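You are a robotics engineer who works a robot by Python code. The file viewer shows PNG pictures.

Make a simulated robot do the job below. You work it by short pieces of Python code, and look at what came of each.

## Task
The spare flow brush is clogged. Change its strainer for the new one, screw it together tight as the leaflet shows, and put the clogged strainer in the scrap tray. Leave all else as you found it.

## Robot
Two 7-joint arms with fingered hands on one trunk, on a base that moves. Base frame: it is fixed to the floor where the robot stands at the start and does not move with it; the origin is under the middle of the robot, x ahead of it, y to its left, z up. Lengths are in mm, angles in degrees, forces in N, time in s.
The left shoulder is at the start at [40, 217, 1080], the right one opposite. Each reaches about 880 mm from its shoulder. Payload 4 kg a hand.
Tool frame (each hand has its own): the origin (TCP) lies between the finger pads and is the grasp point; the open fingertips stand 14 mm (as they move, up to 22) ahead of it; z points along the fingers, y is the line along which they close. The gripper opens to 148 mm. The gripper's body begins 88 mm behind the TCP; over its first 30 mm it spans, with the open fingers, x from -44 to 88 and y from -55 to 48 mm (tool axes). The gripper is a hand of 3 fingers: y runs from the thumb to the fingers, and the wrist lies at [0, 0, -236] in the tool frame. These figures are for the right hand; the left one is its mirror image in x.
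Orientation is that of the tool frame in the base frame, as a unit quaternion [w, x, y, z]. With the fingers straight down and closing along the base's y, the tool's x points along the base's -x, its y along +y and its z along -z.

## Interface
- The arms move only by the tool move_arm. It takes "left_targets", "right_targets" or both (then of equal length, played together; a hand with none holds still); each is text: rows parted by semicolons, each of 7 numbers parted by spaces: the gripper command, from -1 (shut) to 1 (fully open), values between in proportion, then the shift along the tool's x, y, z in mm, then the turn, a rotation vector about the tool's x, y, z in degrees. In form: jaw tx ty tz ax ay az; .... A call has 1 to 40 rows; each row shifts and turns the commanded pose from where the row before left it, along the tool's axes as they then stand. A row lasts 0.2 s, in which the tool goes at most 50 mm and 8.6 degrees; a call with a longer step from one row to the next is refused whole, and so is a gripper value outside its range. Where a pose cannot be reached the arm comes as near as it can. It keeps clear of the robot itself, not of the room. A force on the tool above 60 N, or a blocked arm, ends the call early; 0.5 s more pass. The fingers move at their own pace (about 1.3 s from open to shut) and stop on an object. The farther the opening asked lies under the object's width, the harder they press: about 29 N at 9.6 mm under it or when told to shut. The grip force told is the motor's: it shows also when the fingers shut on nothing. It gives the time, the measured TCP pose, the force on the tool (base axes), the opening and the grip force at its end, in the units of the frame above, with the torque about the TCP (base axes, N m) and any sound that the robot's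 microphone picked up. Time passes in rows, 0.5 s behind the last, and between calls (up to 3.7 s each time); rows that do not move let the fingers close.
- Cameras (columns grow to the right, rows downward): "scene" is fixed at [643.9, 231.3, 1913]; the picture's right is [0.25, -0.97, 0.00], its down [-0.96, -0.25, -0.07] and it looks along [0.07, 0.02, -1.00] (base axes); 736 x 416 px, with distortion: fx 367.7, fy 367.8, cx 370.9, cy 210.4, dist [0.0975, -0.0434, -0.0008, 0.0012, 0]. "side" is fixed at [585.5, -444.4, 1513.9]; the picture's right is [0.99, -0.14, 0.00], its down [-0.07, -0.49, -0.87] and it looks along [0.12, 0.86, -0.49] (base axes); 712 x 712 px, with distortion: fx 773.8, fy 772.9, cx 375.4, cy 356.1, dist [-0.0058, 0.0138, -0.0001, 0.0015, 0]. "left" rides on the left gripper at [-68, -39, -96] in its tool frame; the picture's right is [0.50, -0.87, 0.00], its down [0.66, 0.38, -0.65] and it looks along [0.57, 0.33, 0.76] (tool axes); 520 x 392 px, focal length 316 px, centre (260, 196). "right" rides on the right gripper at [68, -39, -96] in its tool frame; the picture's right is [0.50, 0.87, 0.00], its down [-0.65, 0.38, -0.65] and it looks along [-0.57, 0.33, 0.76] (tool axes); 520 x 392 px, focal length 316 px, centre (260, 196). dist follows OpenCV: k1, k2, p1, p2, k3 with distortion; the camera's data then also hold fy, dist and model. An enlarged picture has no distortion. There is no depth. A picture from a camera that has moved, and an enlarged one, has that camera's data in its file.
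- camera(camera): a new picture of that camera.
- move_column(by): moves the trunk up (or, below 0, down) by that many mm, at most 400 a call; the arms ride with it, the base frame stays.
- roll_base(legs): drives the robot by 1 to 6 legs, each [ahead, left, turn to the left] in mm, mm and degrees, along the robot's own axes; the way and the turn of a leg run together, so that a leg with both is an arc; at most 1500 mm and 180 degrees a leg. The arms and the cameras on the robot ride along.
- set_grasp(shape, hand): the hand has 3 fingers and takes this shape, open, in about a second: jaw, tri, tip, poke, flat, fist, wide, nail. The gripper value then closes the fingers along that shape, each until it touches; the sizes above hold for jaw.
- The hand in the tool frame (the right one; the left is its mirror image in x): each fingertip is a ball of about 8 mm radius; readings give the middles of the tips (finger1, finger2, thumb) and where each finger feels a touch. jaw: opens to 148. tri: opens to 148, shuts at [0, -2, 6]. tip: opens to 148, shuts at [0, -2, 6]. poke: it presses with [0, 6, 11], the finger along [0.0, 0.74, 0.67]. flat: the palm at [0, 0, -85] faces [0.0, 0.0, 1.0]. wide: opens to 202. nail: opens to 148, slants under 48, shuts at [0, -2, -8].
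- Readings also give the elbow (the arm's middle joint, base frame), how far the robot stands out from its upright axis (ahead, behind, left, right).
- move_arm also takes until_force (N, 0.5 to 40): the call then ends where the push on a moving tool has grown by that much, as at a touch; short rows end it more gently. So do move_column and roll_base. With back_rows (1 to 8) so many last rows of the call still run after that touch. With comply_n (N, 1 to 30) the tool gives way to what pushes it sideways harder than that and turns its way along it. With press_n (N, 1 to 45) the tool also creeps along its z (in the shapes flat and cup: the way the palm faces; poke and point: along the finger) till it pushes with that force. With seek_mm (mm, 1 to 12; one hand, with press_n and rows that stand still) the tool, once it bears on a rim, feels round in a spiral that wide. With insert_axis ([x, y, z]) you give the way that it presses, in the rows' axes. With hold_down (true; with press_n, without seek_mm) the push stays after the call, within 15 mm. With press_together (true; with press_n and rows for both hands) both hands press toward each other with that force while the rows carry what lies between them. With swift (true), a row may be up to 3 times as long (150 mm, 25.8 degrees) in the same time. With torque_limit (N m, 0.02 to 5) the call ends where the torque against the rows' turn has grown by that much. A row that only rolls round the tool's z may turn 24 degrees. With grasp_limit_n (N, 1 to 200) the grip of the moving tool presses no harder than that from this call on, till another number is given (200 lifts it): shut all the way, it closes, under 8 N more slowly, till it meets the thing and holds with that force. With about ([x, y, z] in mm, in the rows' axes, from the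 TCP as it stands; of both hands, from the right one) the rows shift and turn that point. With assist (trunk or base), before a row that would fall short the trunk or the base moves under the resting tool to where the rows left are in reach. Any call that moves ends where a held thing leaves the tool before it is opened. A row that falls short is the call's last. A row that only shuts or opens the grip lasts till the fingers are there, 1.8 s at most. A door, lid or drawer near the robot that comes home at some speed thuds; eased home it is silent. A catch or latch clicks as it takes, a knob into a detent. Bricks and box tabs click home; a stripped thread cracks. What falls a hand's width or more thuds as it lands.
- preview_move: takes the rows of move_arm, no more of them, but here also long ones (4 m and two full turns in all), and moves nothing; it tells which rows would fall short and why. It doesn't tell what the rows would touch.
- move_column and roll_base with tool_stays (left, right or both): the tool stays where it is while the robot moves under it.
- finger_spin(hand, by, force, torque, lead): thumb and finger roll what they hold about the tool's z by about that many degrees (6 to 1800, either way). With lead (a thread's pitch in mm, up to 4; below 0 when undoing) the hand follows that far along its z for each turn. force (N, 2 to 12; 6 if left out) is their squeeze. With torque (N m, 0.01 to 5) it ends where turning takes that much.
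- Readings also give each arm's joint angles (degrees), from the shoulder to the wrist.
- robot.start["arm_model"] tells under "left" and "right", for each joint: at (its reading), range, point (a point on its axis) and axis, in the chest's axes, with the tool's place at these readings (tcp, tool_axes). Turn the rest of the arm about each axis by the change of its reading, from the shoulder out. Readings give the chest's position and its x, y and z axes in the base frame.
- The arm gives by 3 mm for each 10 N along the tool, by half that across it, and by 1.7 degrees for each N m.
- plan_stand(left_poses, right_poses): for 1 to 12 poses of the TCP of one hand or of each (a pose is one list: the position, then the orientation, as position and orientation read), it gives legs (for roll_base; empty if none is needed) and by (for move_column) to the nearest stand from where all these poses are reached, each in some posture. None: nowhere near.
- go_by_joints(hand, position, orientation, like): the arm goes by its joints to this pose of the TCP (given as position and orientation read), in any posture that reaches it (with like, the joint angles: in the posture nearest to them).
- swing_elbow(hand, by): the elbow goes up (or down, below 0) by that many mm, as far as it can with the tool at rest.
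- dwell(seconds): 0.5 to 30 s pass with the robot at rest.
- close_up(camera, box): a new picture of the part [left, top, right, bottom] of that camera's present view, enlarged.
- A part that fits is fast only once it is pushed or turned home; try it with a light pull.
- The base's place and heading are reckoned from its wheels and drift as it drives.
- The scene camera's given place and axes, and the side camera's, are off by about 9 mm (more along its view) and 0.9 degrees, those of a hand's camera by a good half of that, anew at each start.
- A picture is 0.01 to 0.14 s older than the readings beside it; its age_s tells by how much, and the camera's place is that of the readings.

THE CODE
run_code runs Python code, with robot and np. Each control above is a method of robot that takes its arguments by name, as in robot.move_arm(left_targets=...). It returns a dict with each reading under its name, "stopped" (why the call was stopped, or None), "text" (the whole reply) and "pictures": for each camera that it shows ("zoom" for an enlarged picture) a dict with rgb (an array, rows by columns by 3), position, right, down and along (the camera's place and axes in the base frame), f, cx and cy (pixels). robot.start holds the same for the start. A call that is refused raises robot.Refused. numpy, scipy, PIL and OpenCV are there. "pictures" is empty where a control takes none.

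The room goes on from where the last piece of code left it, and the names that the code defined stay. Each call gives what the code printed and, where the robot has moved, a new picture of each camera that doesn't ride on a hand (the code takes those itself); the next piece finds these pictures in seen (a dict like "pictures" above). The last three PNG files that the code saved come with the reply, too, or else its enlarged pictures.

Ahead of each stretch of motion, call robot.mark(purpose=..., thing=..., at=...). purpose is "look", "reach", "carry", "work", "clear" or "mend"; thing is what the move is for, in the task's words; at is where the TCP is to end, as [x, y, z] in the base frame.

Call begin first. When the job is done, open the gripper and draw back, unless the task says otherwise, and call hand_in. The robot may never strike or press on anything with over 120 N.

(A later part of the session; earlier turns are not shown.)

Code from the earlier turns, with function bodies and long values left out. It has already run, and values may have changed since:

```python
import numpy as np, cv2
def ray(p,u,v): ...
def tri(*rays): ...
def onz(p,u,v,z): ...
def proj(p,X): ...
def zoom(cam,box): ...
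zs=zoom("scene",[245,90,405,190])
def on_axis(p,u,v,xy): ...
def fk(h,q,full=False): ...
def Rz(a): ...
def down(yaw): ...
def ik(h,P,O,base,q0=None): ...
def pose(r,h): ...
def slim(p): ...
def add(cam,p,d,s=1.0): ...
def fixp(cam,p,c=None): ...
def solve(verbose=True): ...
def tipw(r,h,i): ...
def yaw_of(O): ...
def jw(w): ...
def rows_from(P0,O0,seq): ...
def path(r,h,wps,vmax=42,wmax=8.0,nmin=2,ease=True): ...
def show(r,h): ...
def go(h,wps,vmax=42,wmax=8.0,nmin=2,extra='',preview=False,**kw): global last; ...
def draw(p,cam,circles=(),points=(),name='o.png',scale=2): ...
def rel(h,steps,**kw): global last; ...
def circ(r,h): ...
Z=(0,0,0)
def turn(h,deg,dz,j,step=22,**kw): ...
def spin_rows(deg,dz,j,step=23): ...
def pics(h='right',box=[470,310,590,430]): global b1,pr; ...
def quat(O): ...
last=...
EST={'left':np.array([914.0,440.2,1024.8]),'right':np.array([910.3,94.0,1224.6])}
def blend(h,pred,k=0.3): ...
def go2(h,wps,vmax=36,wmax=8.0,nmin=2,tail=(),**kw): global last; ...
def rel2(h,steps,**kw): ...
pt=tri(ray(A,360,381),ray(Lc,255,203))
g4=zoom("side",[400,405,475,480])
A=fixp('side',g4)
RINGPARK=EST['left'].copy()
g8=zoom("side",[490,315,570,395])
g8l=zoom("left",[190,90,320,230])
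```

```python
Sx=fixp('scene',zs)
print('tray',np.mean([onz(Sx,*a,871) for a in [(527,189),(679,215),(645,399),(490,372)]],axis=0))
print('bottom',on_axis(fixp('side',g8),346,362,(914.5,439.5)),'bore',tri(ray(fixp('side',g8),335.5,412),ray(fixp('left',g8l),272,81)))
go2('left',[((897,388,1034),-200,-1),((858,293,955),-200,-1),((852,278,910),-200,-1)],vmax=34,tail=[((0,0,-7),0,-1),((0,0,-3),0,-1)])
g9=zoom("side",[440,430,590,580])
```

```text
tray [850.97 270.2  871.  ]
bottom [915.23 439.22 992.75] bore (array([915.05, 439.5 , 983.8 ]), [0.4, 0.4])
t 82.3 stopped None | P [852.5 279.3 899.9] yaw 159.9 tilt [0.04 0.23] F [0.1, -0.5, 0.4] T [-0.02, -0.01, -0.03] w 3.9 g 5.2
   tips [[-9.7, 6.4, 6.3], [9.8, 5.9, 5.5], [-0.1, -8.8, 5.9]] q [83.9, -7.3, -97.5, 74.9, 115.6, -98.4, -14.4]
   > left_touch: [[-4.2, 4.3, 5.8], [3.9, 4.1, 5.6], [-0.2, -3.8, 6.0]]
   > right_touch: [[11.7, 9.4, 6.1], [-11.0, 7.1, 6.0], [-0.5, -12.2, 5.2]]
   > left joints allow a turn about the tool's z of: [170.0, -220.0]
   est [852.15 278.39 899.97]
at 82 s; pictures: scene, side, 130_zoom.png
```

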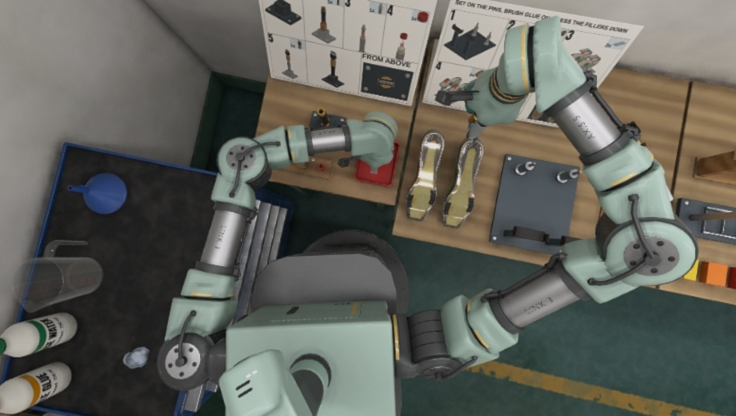

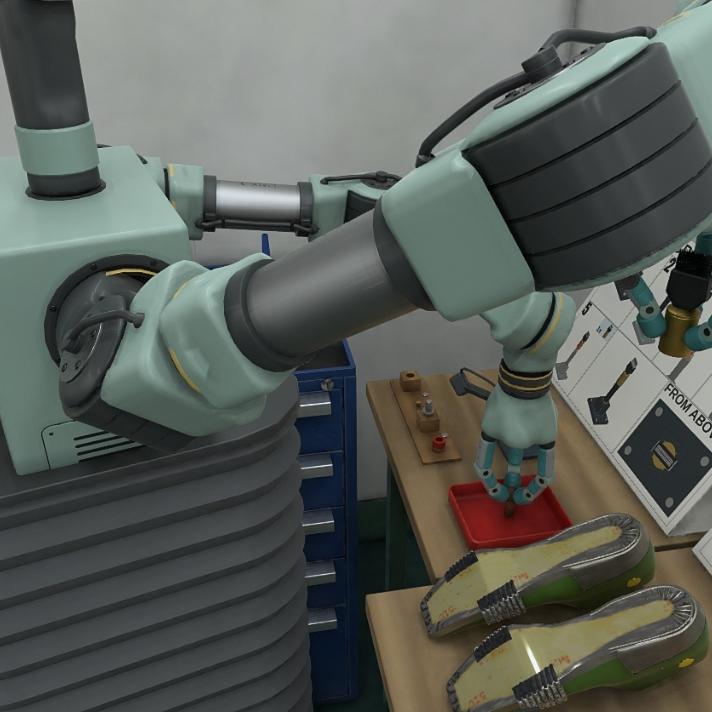

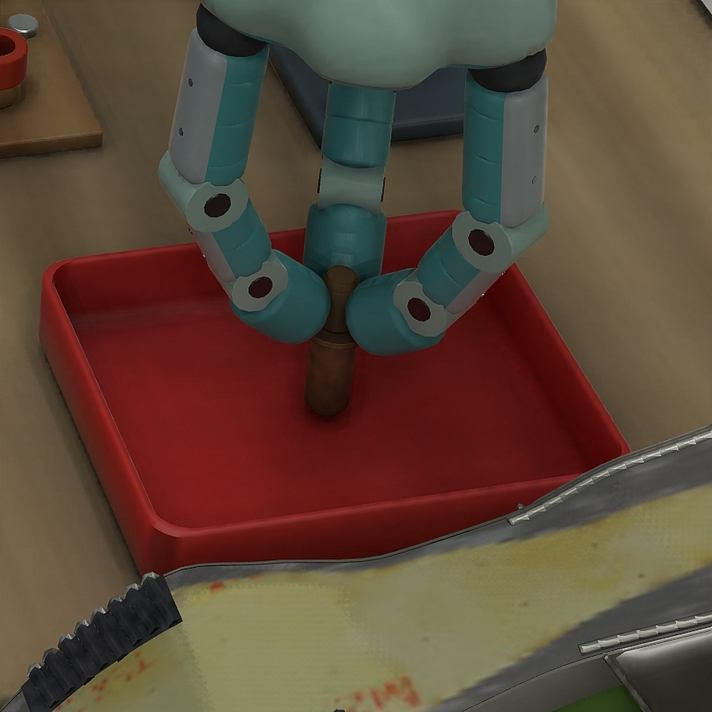

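```python
robot.mark(purpose="clear",thing="clogged strainer",at=[852,278,925])
rel2('left',[((0,0,-1),0,-1),(Z,0,jw(28)),((0,0,6),0,jw(28)),((0,0,18),0,jw(28))])
robot.mark(purpose="reach",thing="new strainer",at=[788,481,902])
NS=np.array([788.2,480.8,902.0])
go2('left',[((830,330,948),-200,jw(28)),((795,450,948),-200,jw(27)),((NS[0],NS[1],922),-200,jw(25))],vmax=36,tail=[((0,0,-11),0,jw(25)),((0,0,-6),0,jw(25)),((0,0,-3),0,jw(25))])
circ(last,'left')
h0=zoom("side",[440,430,590,580]); h1=zoom("side",[395,375,460,440]); h1l=zoom("left",[190,110,320,230])
```

```text
t 84.5 stopped None | P [850.5 277.9 923.5] yaw 159.9 tilt [0.15 0.21] F [0.2, 0.0, 0.7] T [0.02, -0.02, 0.0] w 25.9 g 0.2
   tips [[-19.1, 11.6, 6.4], [19.2, 10.8, 6.6], [0.7, -22.1, 5.9]] q [86.6, -7.0, -96.7, 76.2, 118.6, -99.8, -13.1]
   > right_touch: [[11.2, 9.1, 4.8], [-10.6, 6.5, 6.0], [-0.7, -11.2, 4.8]]
   > left joints allow a turn about the tool's z of: [170.0, -220.0]
   est [851.65 278.24 923.13]
t 86.8 stopped None | P [788.2 482.2 902.5] yaw 160.0 tilt [0.04 0.23] F [0.5, -0.5, -0.2] T [-0.01, 0.0, -0.02] w 24.2 g 0.2
   tips [[-18.2, 11.3, 6.0], [17.9, 10.1, 7.0], [0.2, -21.2, 6.4]] q [85.1, 25.7, -97.1, 104.7, 113.2, -98.7, -17.4]
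   > right_touch: [[11.4, 9.1, 5.3], [-10.7, 6.8, 6.3], [-1.0, -11.6, 4.6]]
   > left joints allow a turn about the tool's z of: [180.0, -210.0]
   est [788.2  481.22 902.15]
   grip centre tool [-0.51 -0.14] dia 26.1 base [787.77 482.54 896.03]
at 87 s; pictures: scene, side, 134_zoom.png, 135_zoom.png, 136_zoom.png
```

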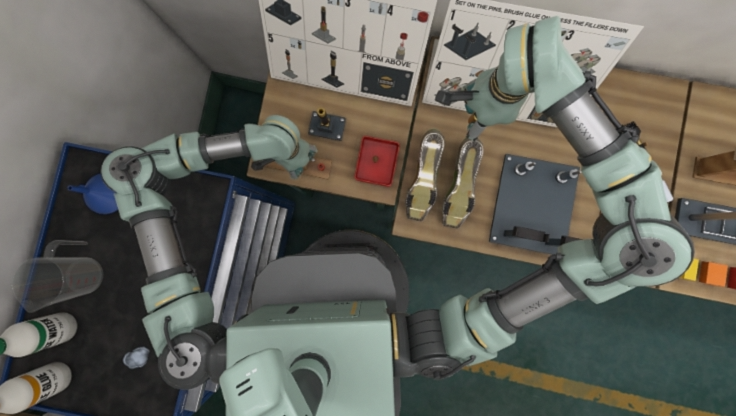

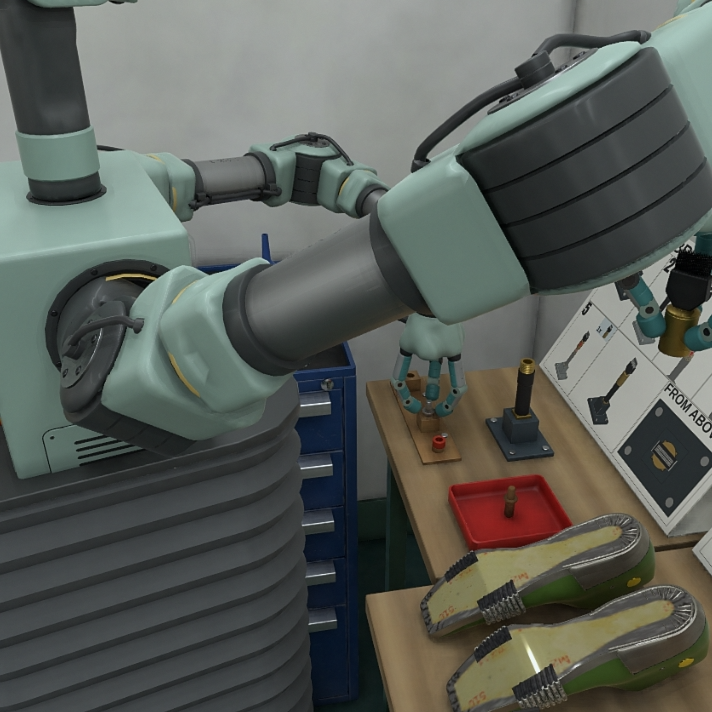

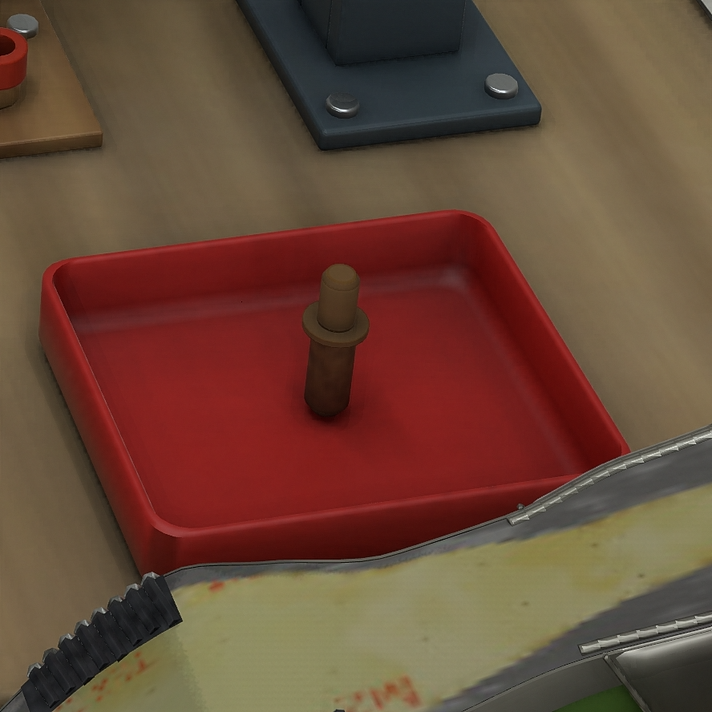

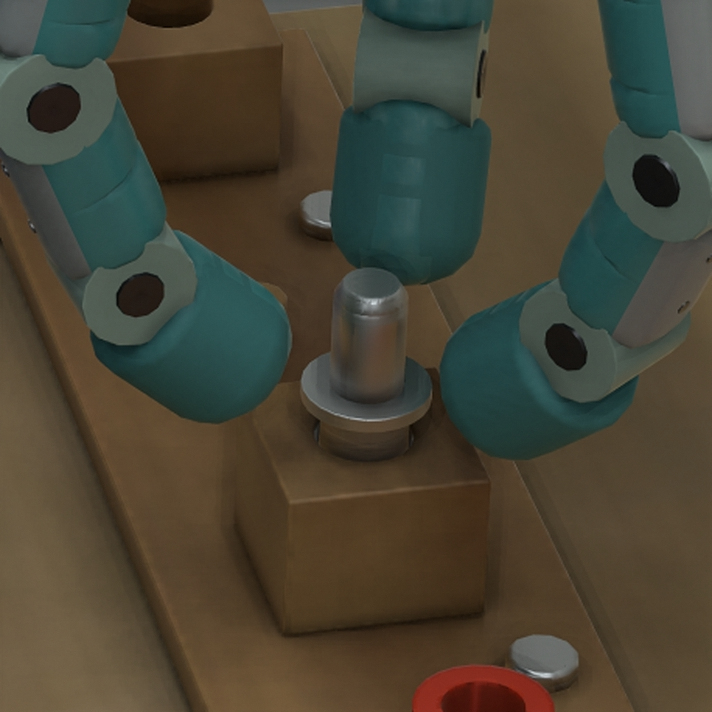

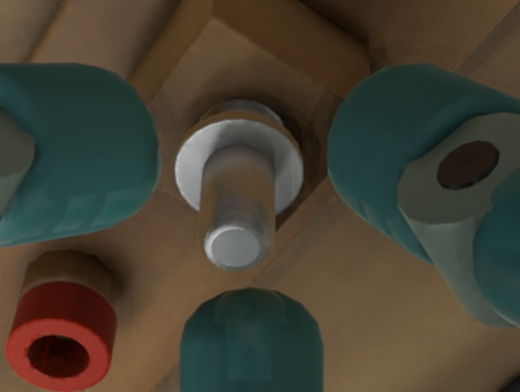

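```python
rel2('left',[((0,0,-0.6),0,jw(18)),(Z,0,-1),(Z,0,-1)],grasp_limit_n=5); circ(last,'left')
h2l=zoom("left",[190,110,320,230])
robot.mark(purpose="carry",thing="new strainer",at=[914,440,1002])
rel2('left',[((0,0,4),0,-1),((0,0,8),0,-1),((0,0,12),0,-1),((0,0,12),0,-1)]); circ(last,'left')
h2=zoom("side",[395,355,475,435]); h3l=zoom("left",[190,90,320,230])
```

```text
t 88.7 stopped None | P [788.  482.2 902. ] yaw 160.0 tilt [0.04 0.23] F [-0.3, -0.5, -0.1] T [0.05, 0.0, -0.01] w 7.4 g 3.9
   tips [[-8.8, 5.0, 5.4], [9.3, 6.0, 5.5], [0.6, -11.1, 6.3]] q [84.9, 25.7, -97.1, 104.6, 113.0, -98.6, -17.5]
   > left_mean force: [-0.07, 0.09, 0.3]
   > left_touch: [[-4.1, 2.8, 5.5], [4.4, 2.6, 5.5], [0.3, -4.6, 4.4]]
   > right_mean force: [-0.04, -0.08, -0.82]
   > right_touch: [[11.2, 9.4, 5.0], [-10.7, 7.2, 5.8], [-0.6, -11.5, 5.1]]
   > left joints allow a turn about the tool's z of: [180.0, -210.0]
   est [788.14 481.51 901.68]
   grip centre tool [ 0.57 -0.32] dia 5.6 base [788.65 482.33 896.27]
t 90.1 stopped None | P [788.8 480.8 937.6] yaw 160.0 tilt [0.04 0.23] F [0.6, 0.7, 0.0] T [-0.01, 0.02, 0.0] w 7.4 g 4.8
   tips [[-8.8, 5.0, 5.4], [9.8, 6.1, 4.5], [0.6, -11.1, 6.3]] q [89.4, 25.8, -96.8, 105.8, 118.1, -100.2, -16.3]
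   > left_touch: [[-4.3, 2.2, 6.1], [3.7, 2.4, 5.6], [-0.1, -4.9, 4.8]]
   > right_touch: [[10.9, 9.4, 5.2], [-10.9, 6.9, 5.7], [-0.5, -12.1, 5.5]]
   > left joints allow a turn about the tool's z of: [190.0, -220.0]
   est [788.34 481.3  937.66]
   grip centre tool [ 0.84 -0.17] dia 5.9 base [789.65 480.69 932.2 ]
at 90 s; pictures: scene, side, 139_zoom.png, 141_zoom.png, 142_zoom.png
```

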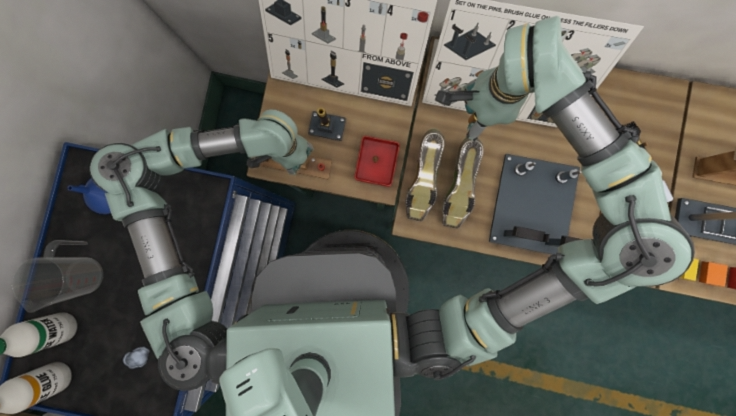

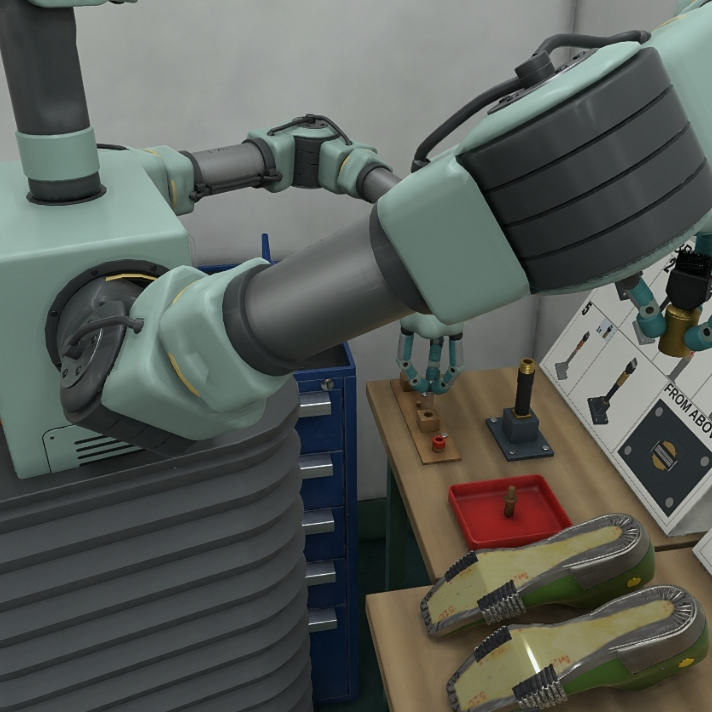

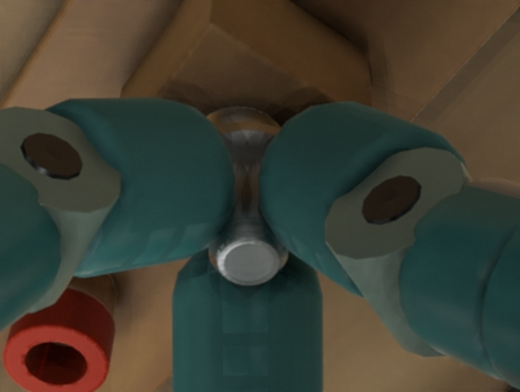

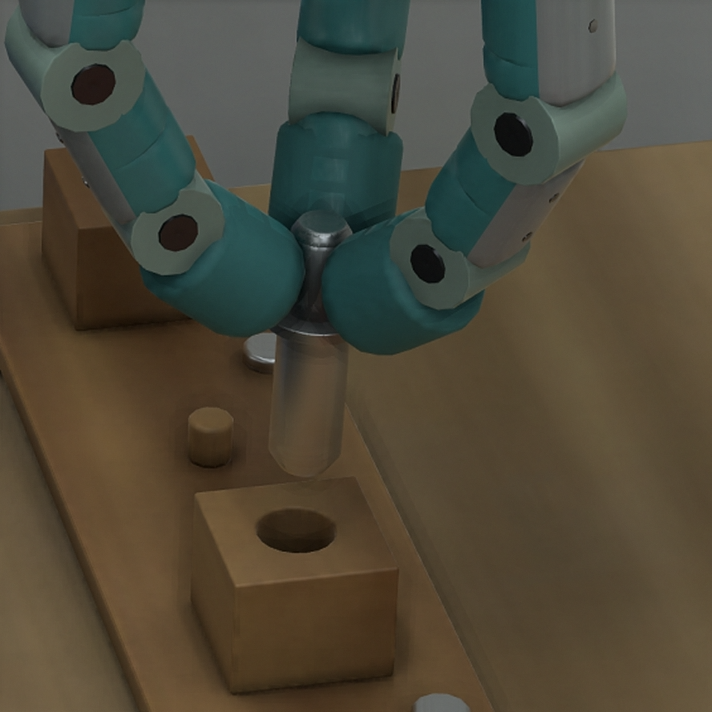

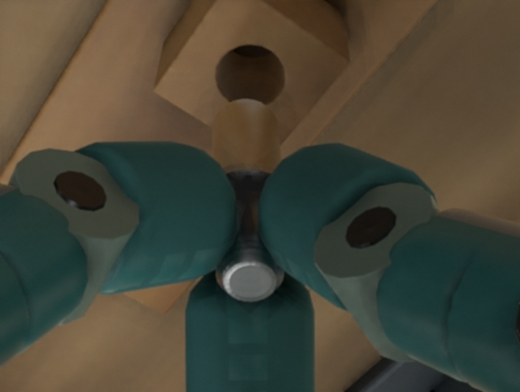

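```python
go2('left',[((800,477,1000),-200,-1),((860,457,1050),-200,-1),((908,442,1048),-200,-1),((914.0,440.0,1035),-200,-1)],vmax=30)
circ(last,'left')
k1=zoom("side",[490,315,570,395]); k1l=zoom("left",[200,95,310,225])
```

```text
t 92.4 stopped None | P [ 914.6  439.3 1036.6] yaw 159.9 tilt [0.02 0.11] F [0.4, 1.0, -0.2] T [-0.01, -0.02, 0.0] w 6.7 g 4.2
   tips [[-8.8, 5.0, 5.4], [8.4, 6.1, 5.5], [0.6, -11.1, 6.3]] q [97.2, 7.1, -92.6, 67.5, 133.1, -110.9, -31.0]
   > left_touch: [[-4.3, 2.1, 6.3], [3.8, 3.3, 4.6], [-0.1, -5.4, 6.5]]
   > right_touch: [[10.0, 9.1, 5.4], [-11.5, 6.8, 5.9], [-0.9, -12.0, 6.2]]
   > left joints allow a turn about the tool's z of: [170.0, -230.0]
   est [ 914.18  439.79 1035.48]
   grip centre tool [ 0.19 -0.55] dia 5.1 base [ 914.97  439.76 1030.87]
at 92 s; pictures: scene, side, 145_zoom.png, 146_zoom.png
```

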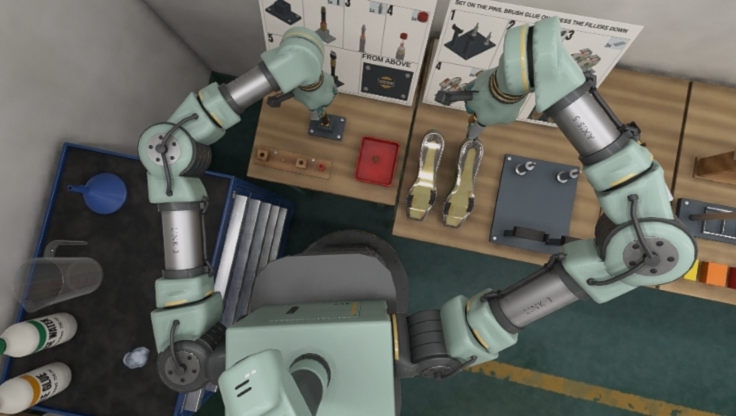

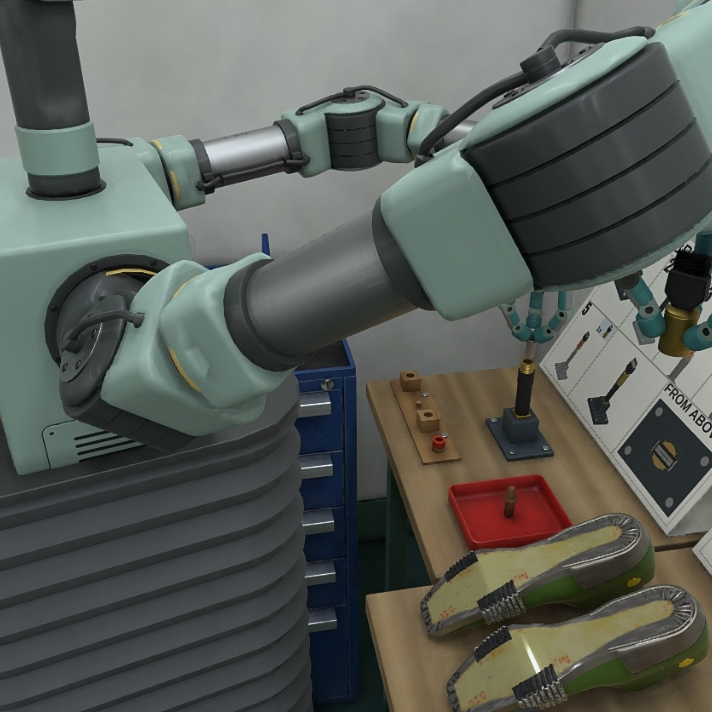

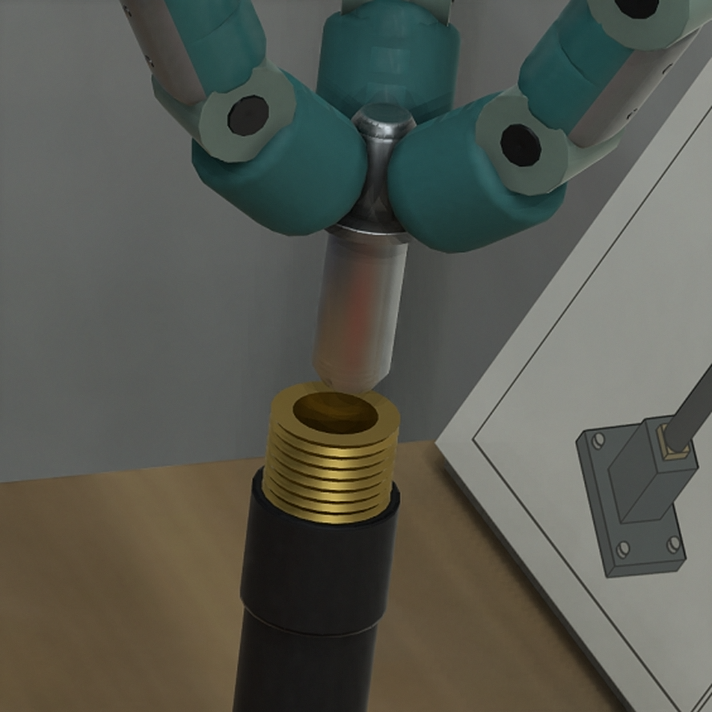

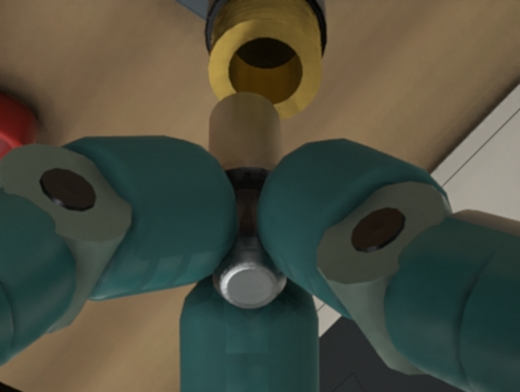

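```python
A=fixp('side',k1);Lc=fixp('left',k1l)
bore=tri(ray(A,335.5,412),ray(Lc,265,71)); low=tri(ray(A,352,366),ray(Lc,244,123)); top=tri(ray(A,385,113),ray(Lc,250,284))
print(bore,low,top,sep='\n'); print('low-bore',low[0]-bore[0],'top-bore',top[0]-bore[0])
A=fixp('side',g8);Lc=fixp('left',g8l)
b_=tri(ray(A,335.5,412),ray(Lc,272,81)); l_=tri(ray(A,346,348),ray(Lc,254,130)); t_=tri(ray(A,370,103),ray(Lc,237,279)); print('old',l_[0]-b_[0],t_[0]-b_[0])
```

```text
(array([915.66, 439.8 , 983.75]), [0.9, 0.9])
(array([915.38, 434.69, 994.91]), [0.9, 0.9])
(array([ 916.11,  436.41, 1037.98]), [1.0, 1.0])
low-bore [-0.28 -5.1  11.16] top-bore [ 0.45 -3.38 54.22]
old [-1.07 -4.03 13.81] [-2.8  -4.82 56.65]
at 92 s; pictures: none, as the robot has not moved
```

```python
rel2('left',[((0.1,3,-2),0,-1),((0,1.6,-2),0,-1)])
k1=zoom("side",[490,315,570,395]); k1l=zoom("left",[200,95,310,225])
```

```text
t 93.2 stopped None | P [ 916.   442.  1030.4] yaw 159.9 tilt [0.04 0.23] F [0.3, -0.5, 0.5] T [0.01, -0.02, 0.0] w 6.7 g 4.8
   tips [[-8.8, 5.0, 5.4], [8.4, 6.1, 5.5], [0.6, -11.1, 6.3]] q [96.6, 7.6, -92.5, 67.8, 132.2, -110.5, -31.5]
   > left_touch: [[-4.2, 2.3, 5.6], [3.8, 3.2, 5.0], [-0.1, -5.7, 6.7]]
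   > right_touch: [[10.4, 9.1, 5.1], [-10.7, 6.1, 5.7], [-1.1, -12.0, 6.2]]
   > left joints allow a turn about the tool's z of: [170.0, -230.0]
   est [ 914.8   443.67 1031.16]
at 93 s; pictures: scene, side, 149_zoom.png, 150_zoom.png
```

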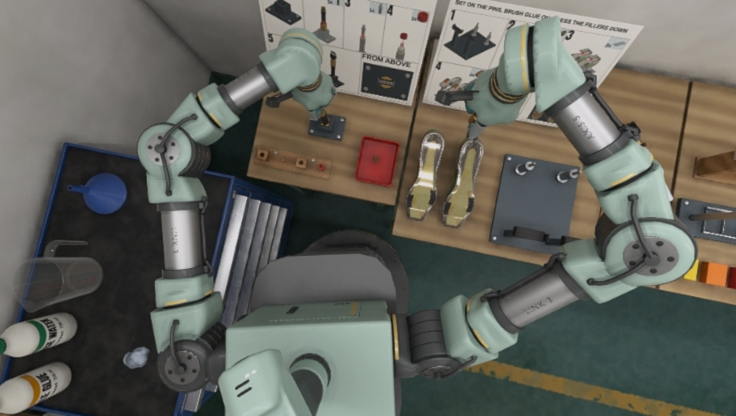

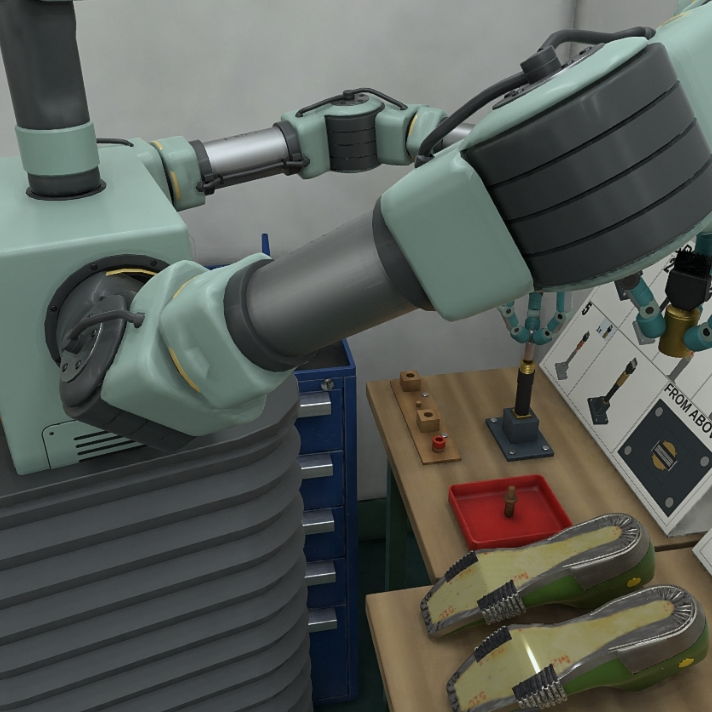

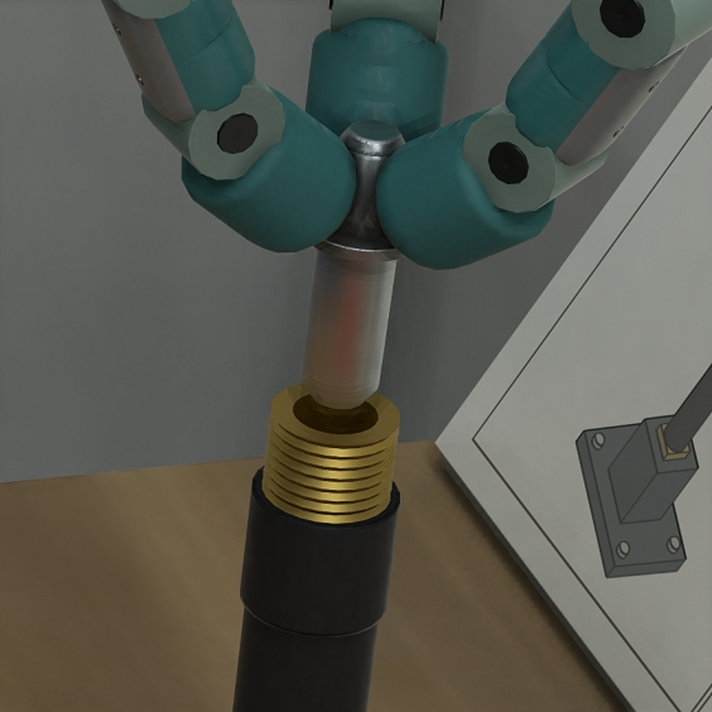

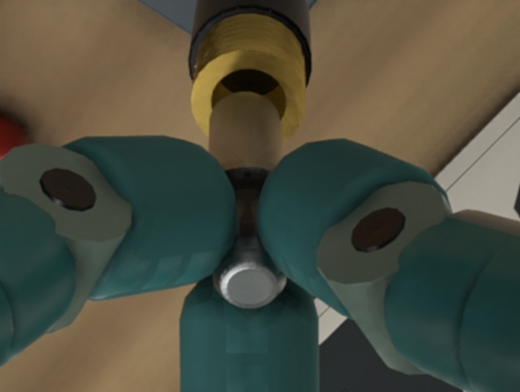

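```python
robot.mark(purpose="work",thing="new strainer (into the handle)",at=[914,443,1001])
rel2('left',[((-0.2,0.7,-2),0,-1),((0,0,-3),0,-1),((0,0,-4),0,-1),((-0.4,0,-5),0,-1),((-0.4,0,-5),0,-1),((-0.3,0,-5),0,-1),((0,0,-4),0,-1),((0,0,-2),0,-1),((0,0,-1.5),0,-1)],until_force=3)
k1=zoom("side",[495,335,560,400]); k1l=zoom("left",[200,95,310,225])
```

```text
t 95.7 stopped None | P [914.9 444.6 998.8] yaw 159.9 tilt [0.04 0.23] F [0.5, 0.1, 0.4] T [0.0, 0.0, -0.01] w 6.8 g 5.1
   tips [[-8.8, 5.0, 5.4], [8.4, 6.1, 5.5], [0.6, -11.1, 6.3]] q [93.4, 8.1, -92.7, 68.8, 128.2, -108.1, -32.3]
   > left_touch: [[-3.7, 2.3, 5.9], [3.9, 2.7, 4.6], [0.1, -5.6, 5.7]]
   > right_touch: [[11.2, 8.2, 5.0], [-11.8, 7.3, 6.3], [-1.0, -11.9, 5.5]]
   > left joints allow a turn about the tool's z of: [170.0, -230.0]
   est [913.92 444.44 999.4 ]
at 96 s; pictures: scene, side, 153_zoom.png, 154_zoom.png
```

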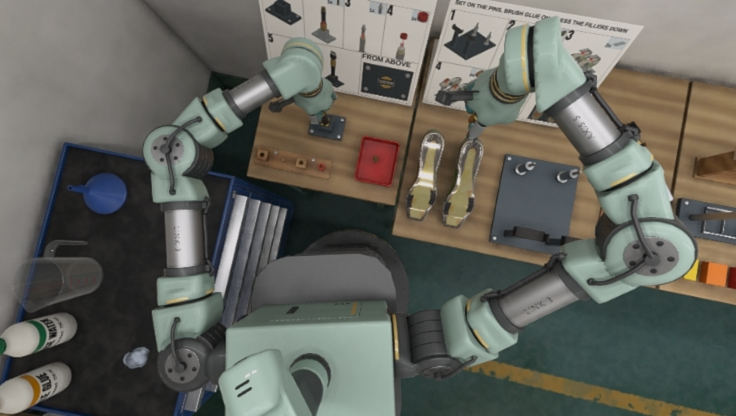

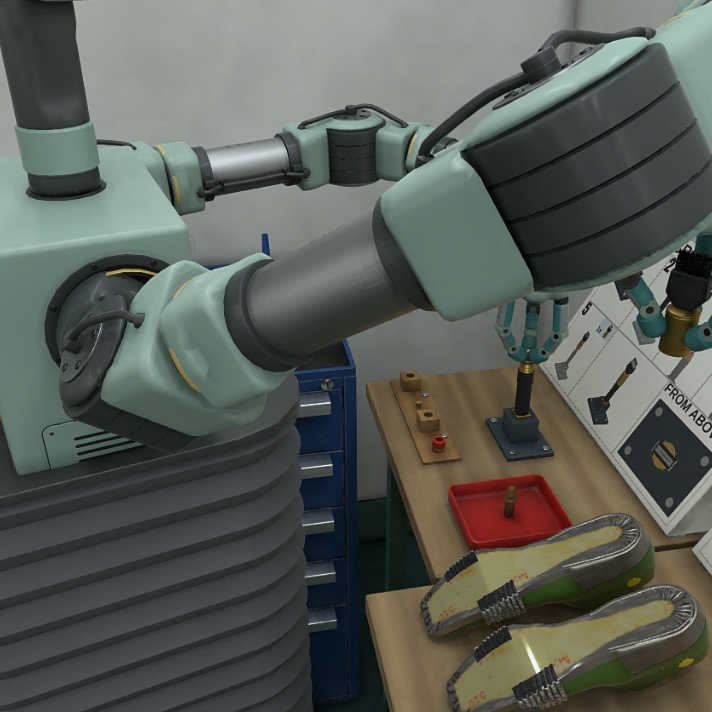

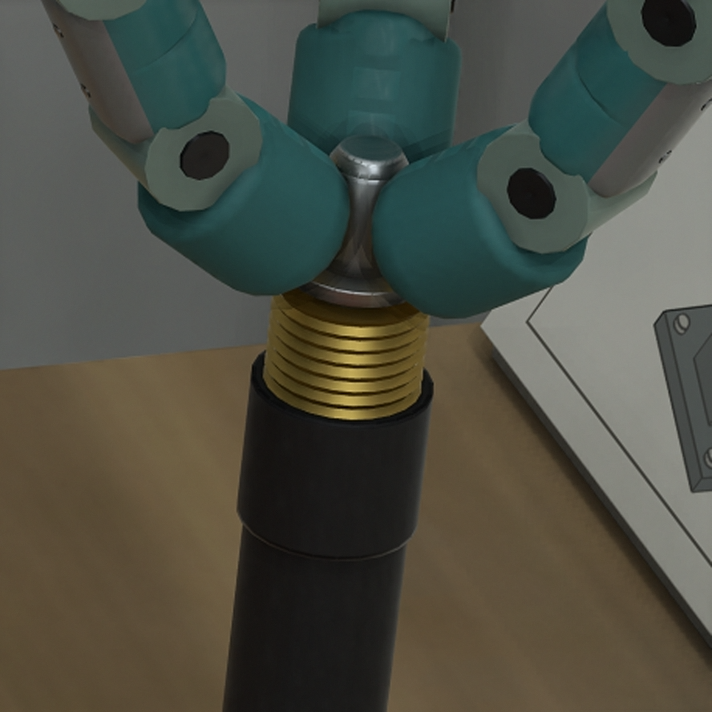

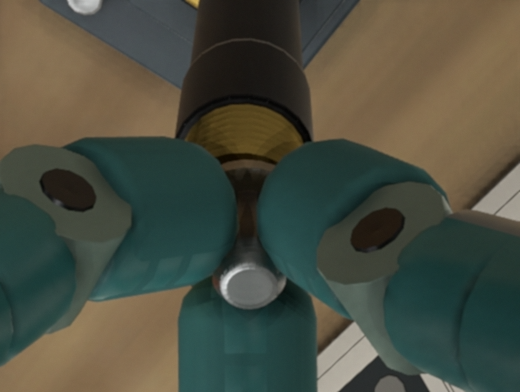

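```python
rel2('left',[((0,-1.0,-1.5),0,-1),((0,-0.5,-1.5),0,-1),(Z,0,-1),(Z,0,-1)])
k1=zoom("side",[495,335,560,400])
```

```text
t 96.5 stopped None | P [913.9 442.6 999.1] yaw 160.0 tilt [0.15 0.21] F [1.2, 0.5, 3.6] T [0.0, -0.01, 0.0] w 6.8 g 4.9
   tips [[-8.8, 5.0, 5.4], [8.4, 6.1, 5.5], [0.6, -11.1, 6.3]] q [93.3, 8.1, -92.7, 68.9, 127.9, -107.9, -32.1]
   > left_mean force: [0.37, -0.41, 2.93]
   > left_touch: [[-3.9, 2.0, 6.0], [4.5, 3.3, 4.5], [0.1, -5.0, 6.0]]
   > right_mean force: [0.0, -0.02, -0.66]
   > right_touch: [[10.9, 8.6, 6.1], [-11.0, 6.8, 6.1], [-0.4, -11.8, 5.2]]
   > left joints allow a turn about the tool's z of: [170.0, -230.0]
   est [913.91 442.84 997.21]
at 97 s; pictures: scene, side, 157_zoom.png
```

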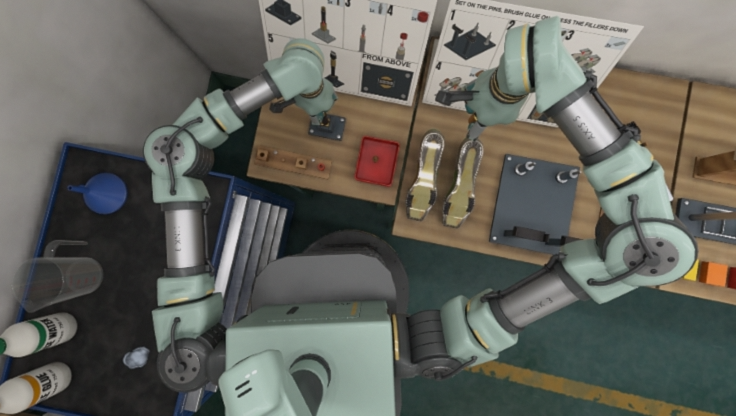

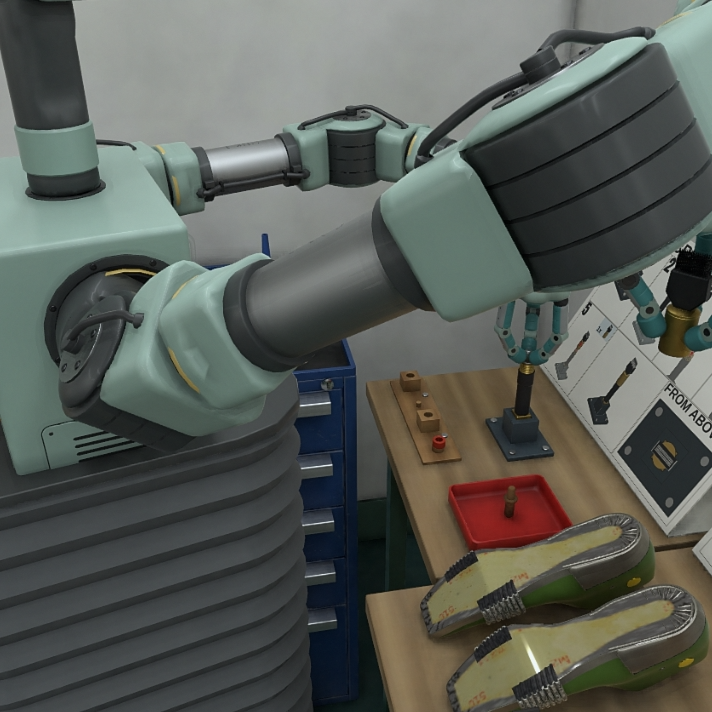

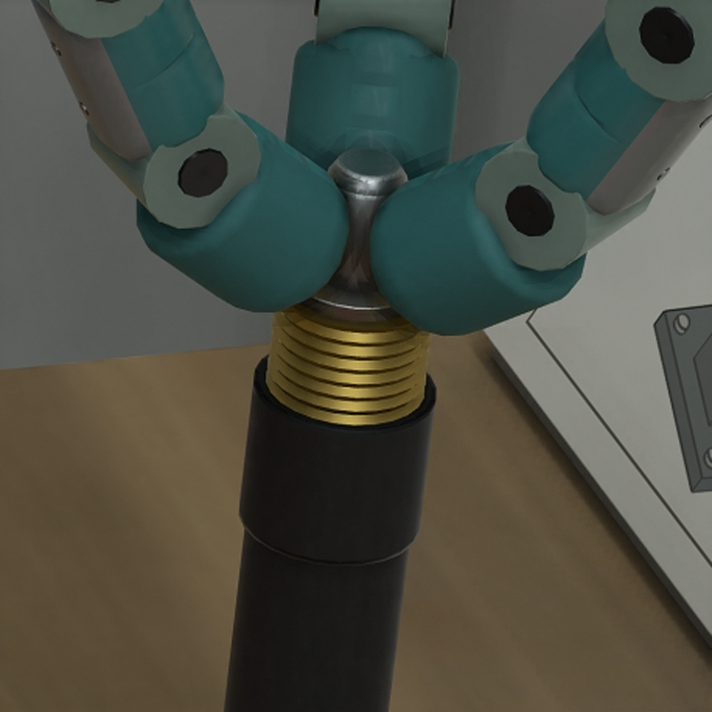

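```python
robot.mark(purpose="clear",thing="new strainer",at=[914,442,1025])
rel2('left',[(Z,0,jw(26)),((0,0,8),0,jw(27)),((0,0,18),0,jw(29))])
robot.mark(purpose="reach",thing="red ring",at=[792,422,874])
R_=RINGPARK+[-0.4,0,0.3]
go2('left',[((856,432,1016),-206,jw(30)),((800,423,945),-216,jw(30)),((R_[0],R_[1],895),-218,jw(30))],vmax=34,tail=[((0,0,-12),0,jw(30)),((0,0,-6),0,jw(30)),((0,0,R_[2]-877),0,jw(30))])
m0=zoom("side",[495,335,560,400]); m1=zoom("side",[400,405,475,480]); m1l=zoom("left",[190,110,320,230])
```

```text
t 98.6 stopped None | P [ 914.3  443.6 1023. ] yaw 159.9 tilt [0.15 0.21] F [0.1, 0.3, -1.1] T [0.0, 0.01, 0.0] w 28.8 g 0.2
   tips [[-19.2, 10.7, 5.7], [19.9, 11.5, 6.2], [0.4, -22.5, 5.4]] q [95.8, 8.0, -92.4, 68.6, 131.1, -110.0, -31.4]
   > right_touch: [[11.2, 9.1, 5.9], [-11.7, 6.8, 6.1], [-1.5, -12.0, 4.2]]
   > left joints allow a turn about the tool's z of: [170.0, -230.0]
   est [ 914.03  443.07 1023.15]
t 101.1 stopped None | P [791.  422.1 872.7] yaw 142.3 tilt [-0.25  0.33] F [0.3, -1.3, -1.2] T [-0.01, 0.02, 0.01] w 29.2 g 0.0
   tips [[-19.6, 9.7, 5.4], [19.9, 11.5, 6.2], [0.4, -22.5, 5.4]] q [78.6, 17.3, -95.2, 100.8, 108.8, -101.2, -29.0]
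   > right_touch: [[10.4, 9.4, 5.6], [-10.7, 6.5, 6.4], [-0.3, -12.7, 5.0]]
   > left joints allow a turn about the tool's z of: [150.0, -230.0]
   est [791.48 421.9  873.75]
at 101 s; pictures: scene, side, 161_zoom.png, 162_zoom.png, 163_zoom.png
```

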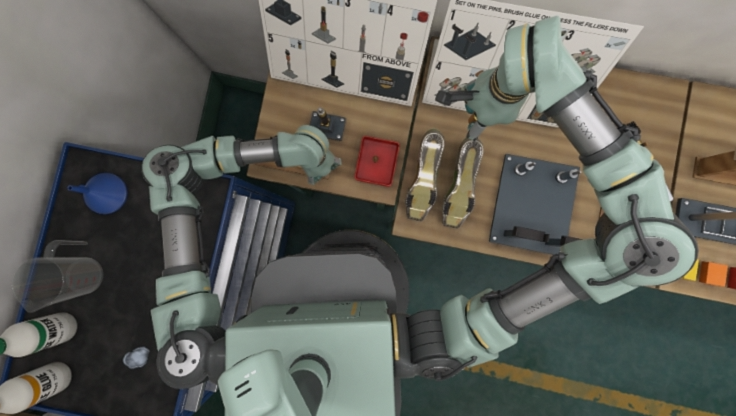

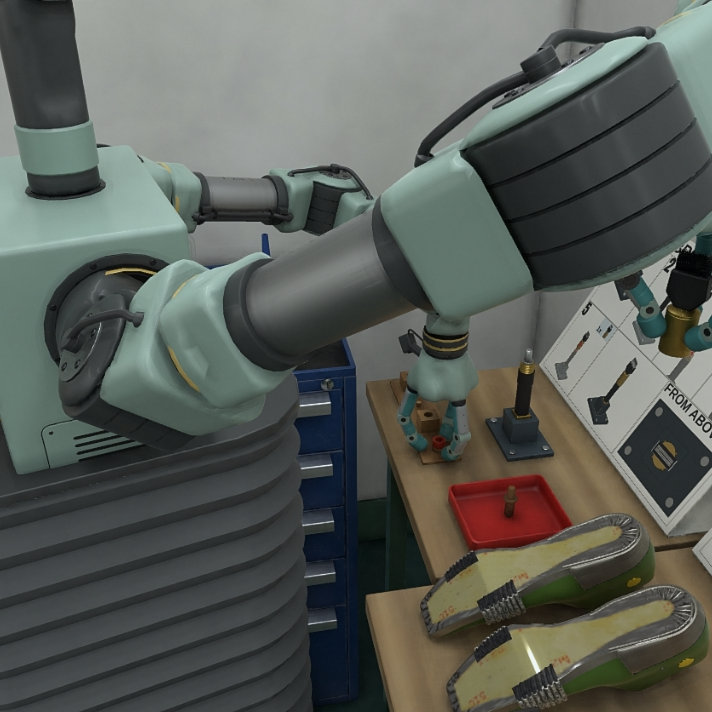

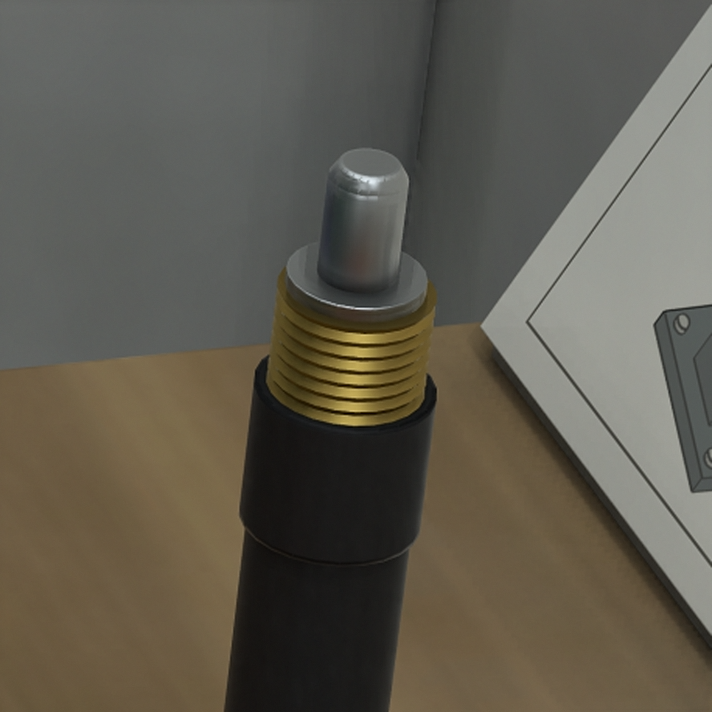

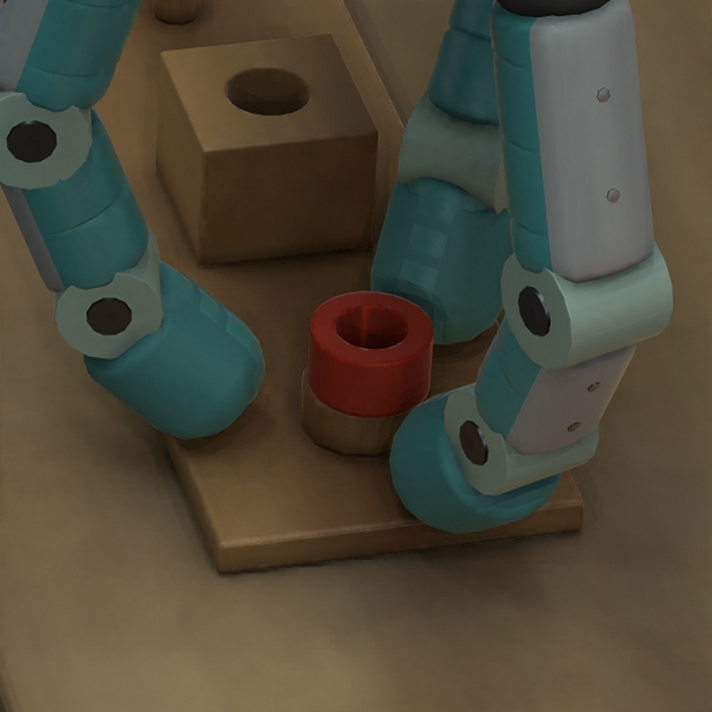

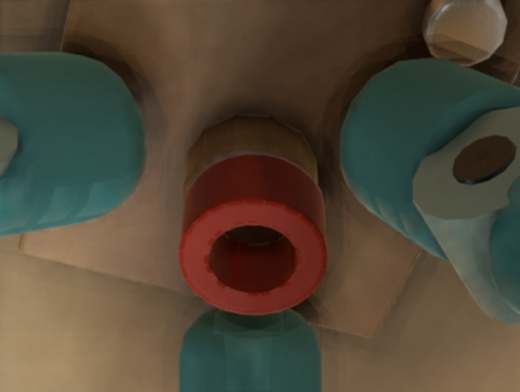

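```python
rel2('left',[((0.9,0.2,0.9),0,jw(24)),(Z,0,-1),(Z,0,-1)],grasp_limit_n=5); circ(last,'left')
m2l=zoom("left",[190,110,320,230])
robot.mark(purpose="carry",thing="red ring",at=[914,442,996])
rel2('left',[((0,0,5),0,-1),((0,0,14),0,-1)])
m3=zoom("side",[400,405,475,480])
```

```text
t 102.4 stopped None | P [792.7 422.8 874.8] yaw 142.3 tilt [-0.14  0.29] F [-0.7, 0.0, 0.3] T [-0.02, 0.04, 0.0] w 15.7 g 4.3
   tips [[-13.0, 7.1, 5.8], [13.1, 7.6, 4.7], [0.3, -13.7, 4.8]] q [78.8, 17.2, -95.1, 100.5, 109.0, -101.2, -29.1]
   > left_mean force: [-0.28, -0.38, 0.75]
   > left_touch: [[-7.7, 3.7, 5.8], [7.8, 5.2, 5.5], [-1.4, -7.9, 4.8]]
   > right_mean force: [0.26, -0.25, -1.1]
   > right_touch: [[10.9, 9.1, 5.5], [-11.4, 7.5, 5.7], [-0.5, -12.4, 4.7]]
   > left joints allow a turn about the tool's z of: [150.0, -230.0]
   est [792.48 422.31 874.7 ]
   grip centre tool [0.17 0.87] dia 13.1 base [792.29 422.03 869.7 ]
t 103.3 stopped None | P [792.9 423.8 893.1] yaw 142.3 tilt [0.   0.36] F [0.8, -0.3, 0.7] T [-0.01, -0.02, -0.01] w 14.7 g 5.0
   tips [[-13.0, 7.1, 5.8], [13.2, 6.8, 5.8], [0.0, -13.9, 5.7]] q [81.3, 17.5, -94.9, 101.7, 111.8, -102.0, -28.2]
   > left_touch: [[-8.1, 4.0, 5.9], [8.4, 5.7, 5.6], [-1.1, -8.4, 6.0]]
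   > right_touch: [[11.0, 8.9, 5.0], [-11.6, 6.4, 6.4], [-1.5, -12.7, 4.9]]
   > left joints allow a turn about the tool's z of: [170.0, -230.0]
   est [792.6  422.76 893.52]
at 103 s; pictures: scene, side, 166_zoom.png, 168_zoom.png
```

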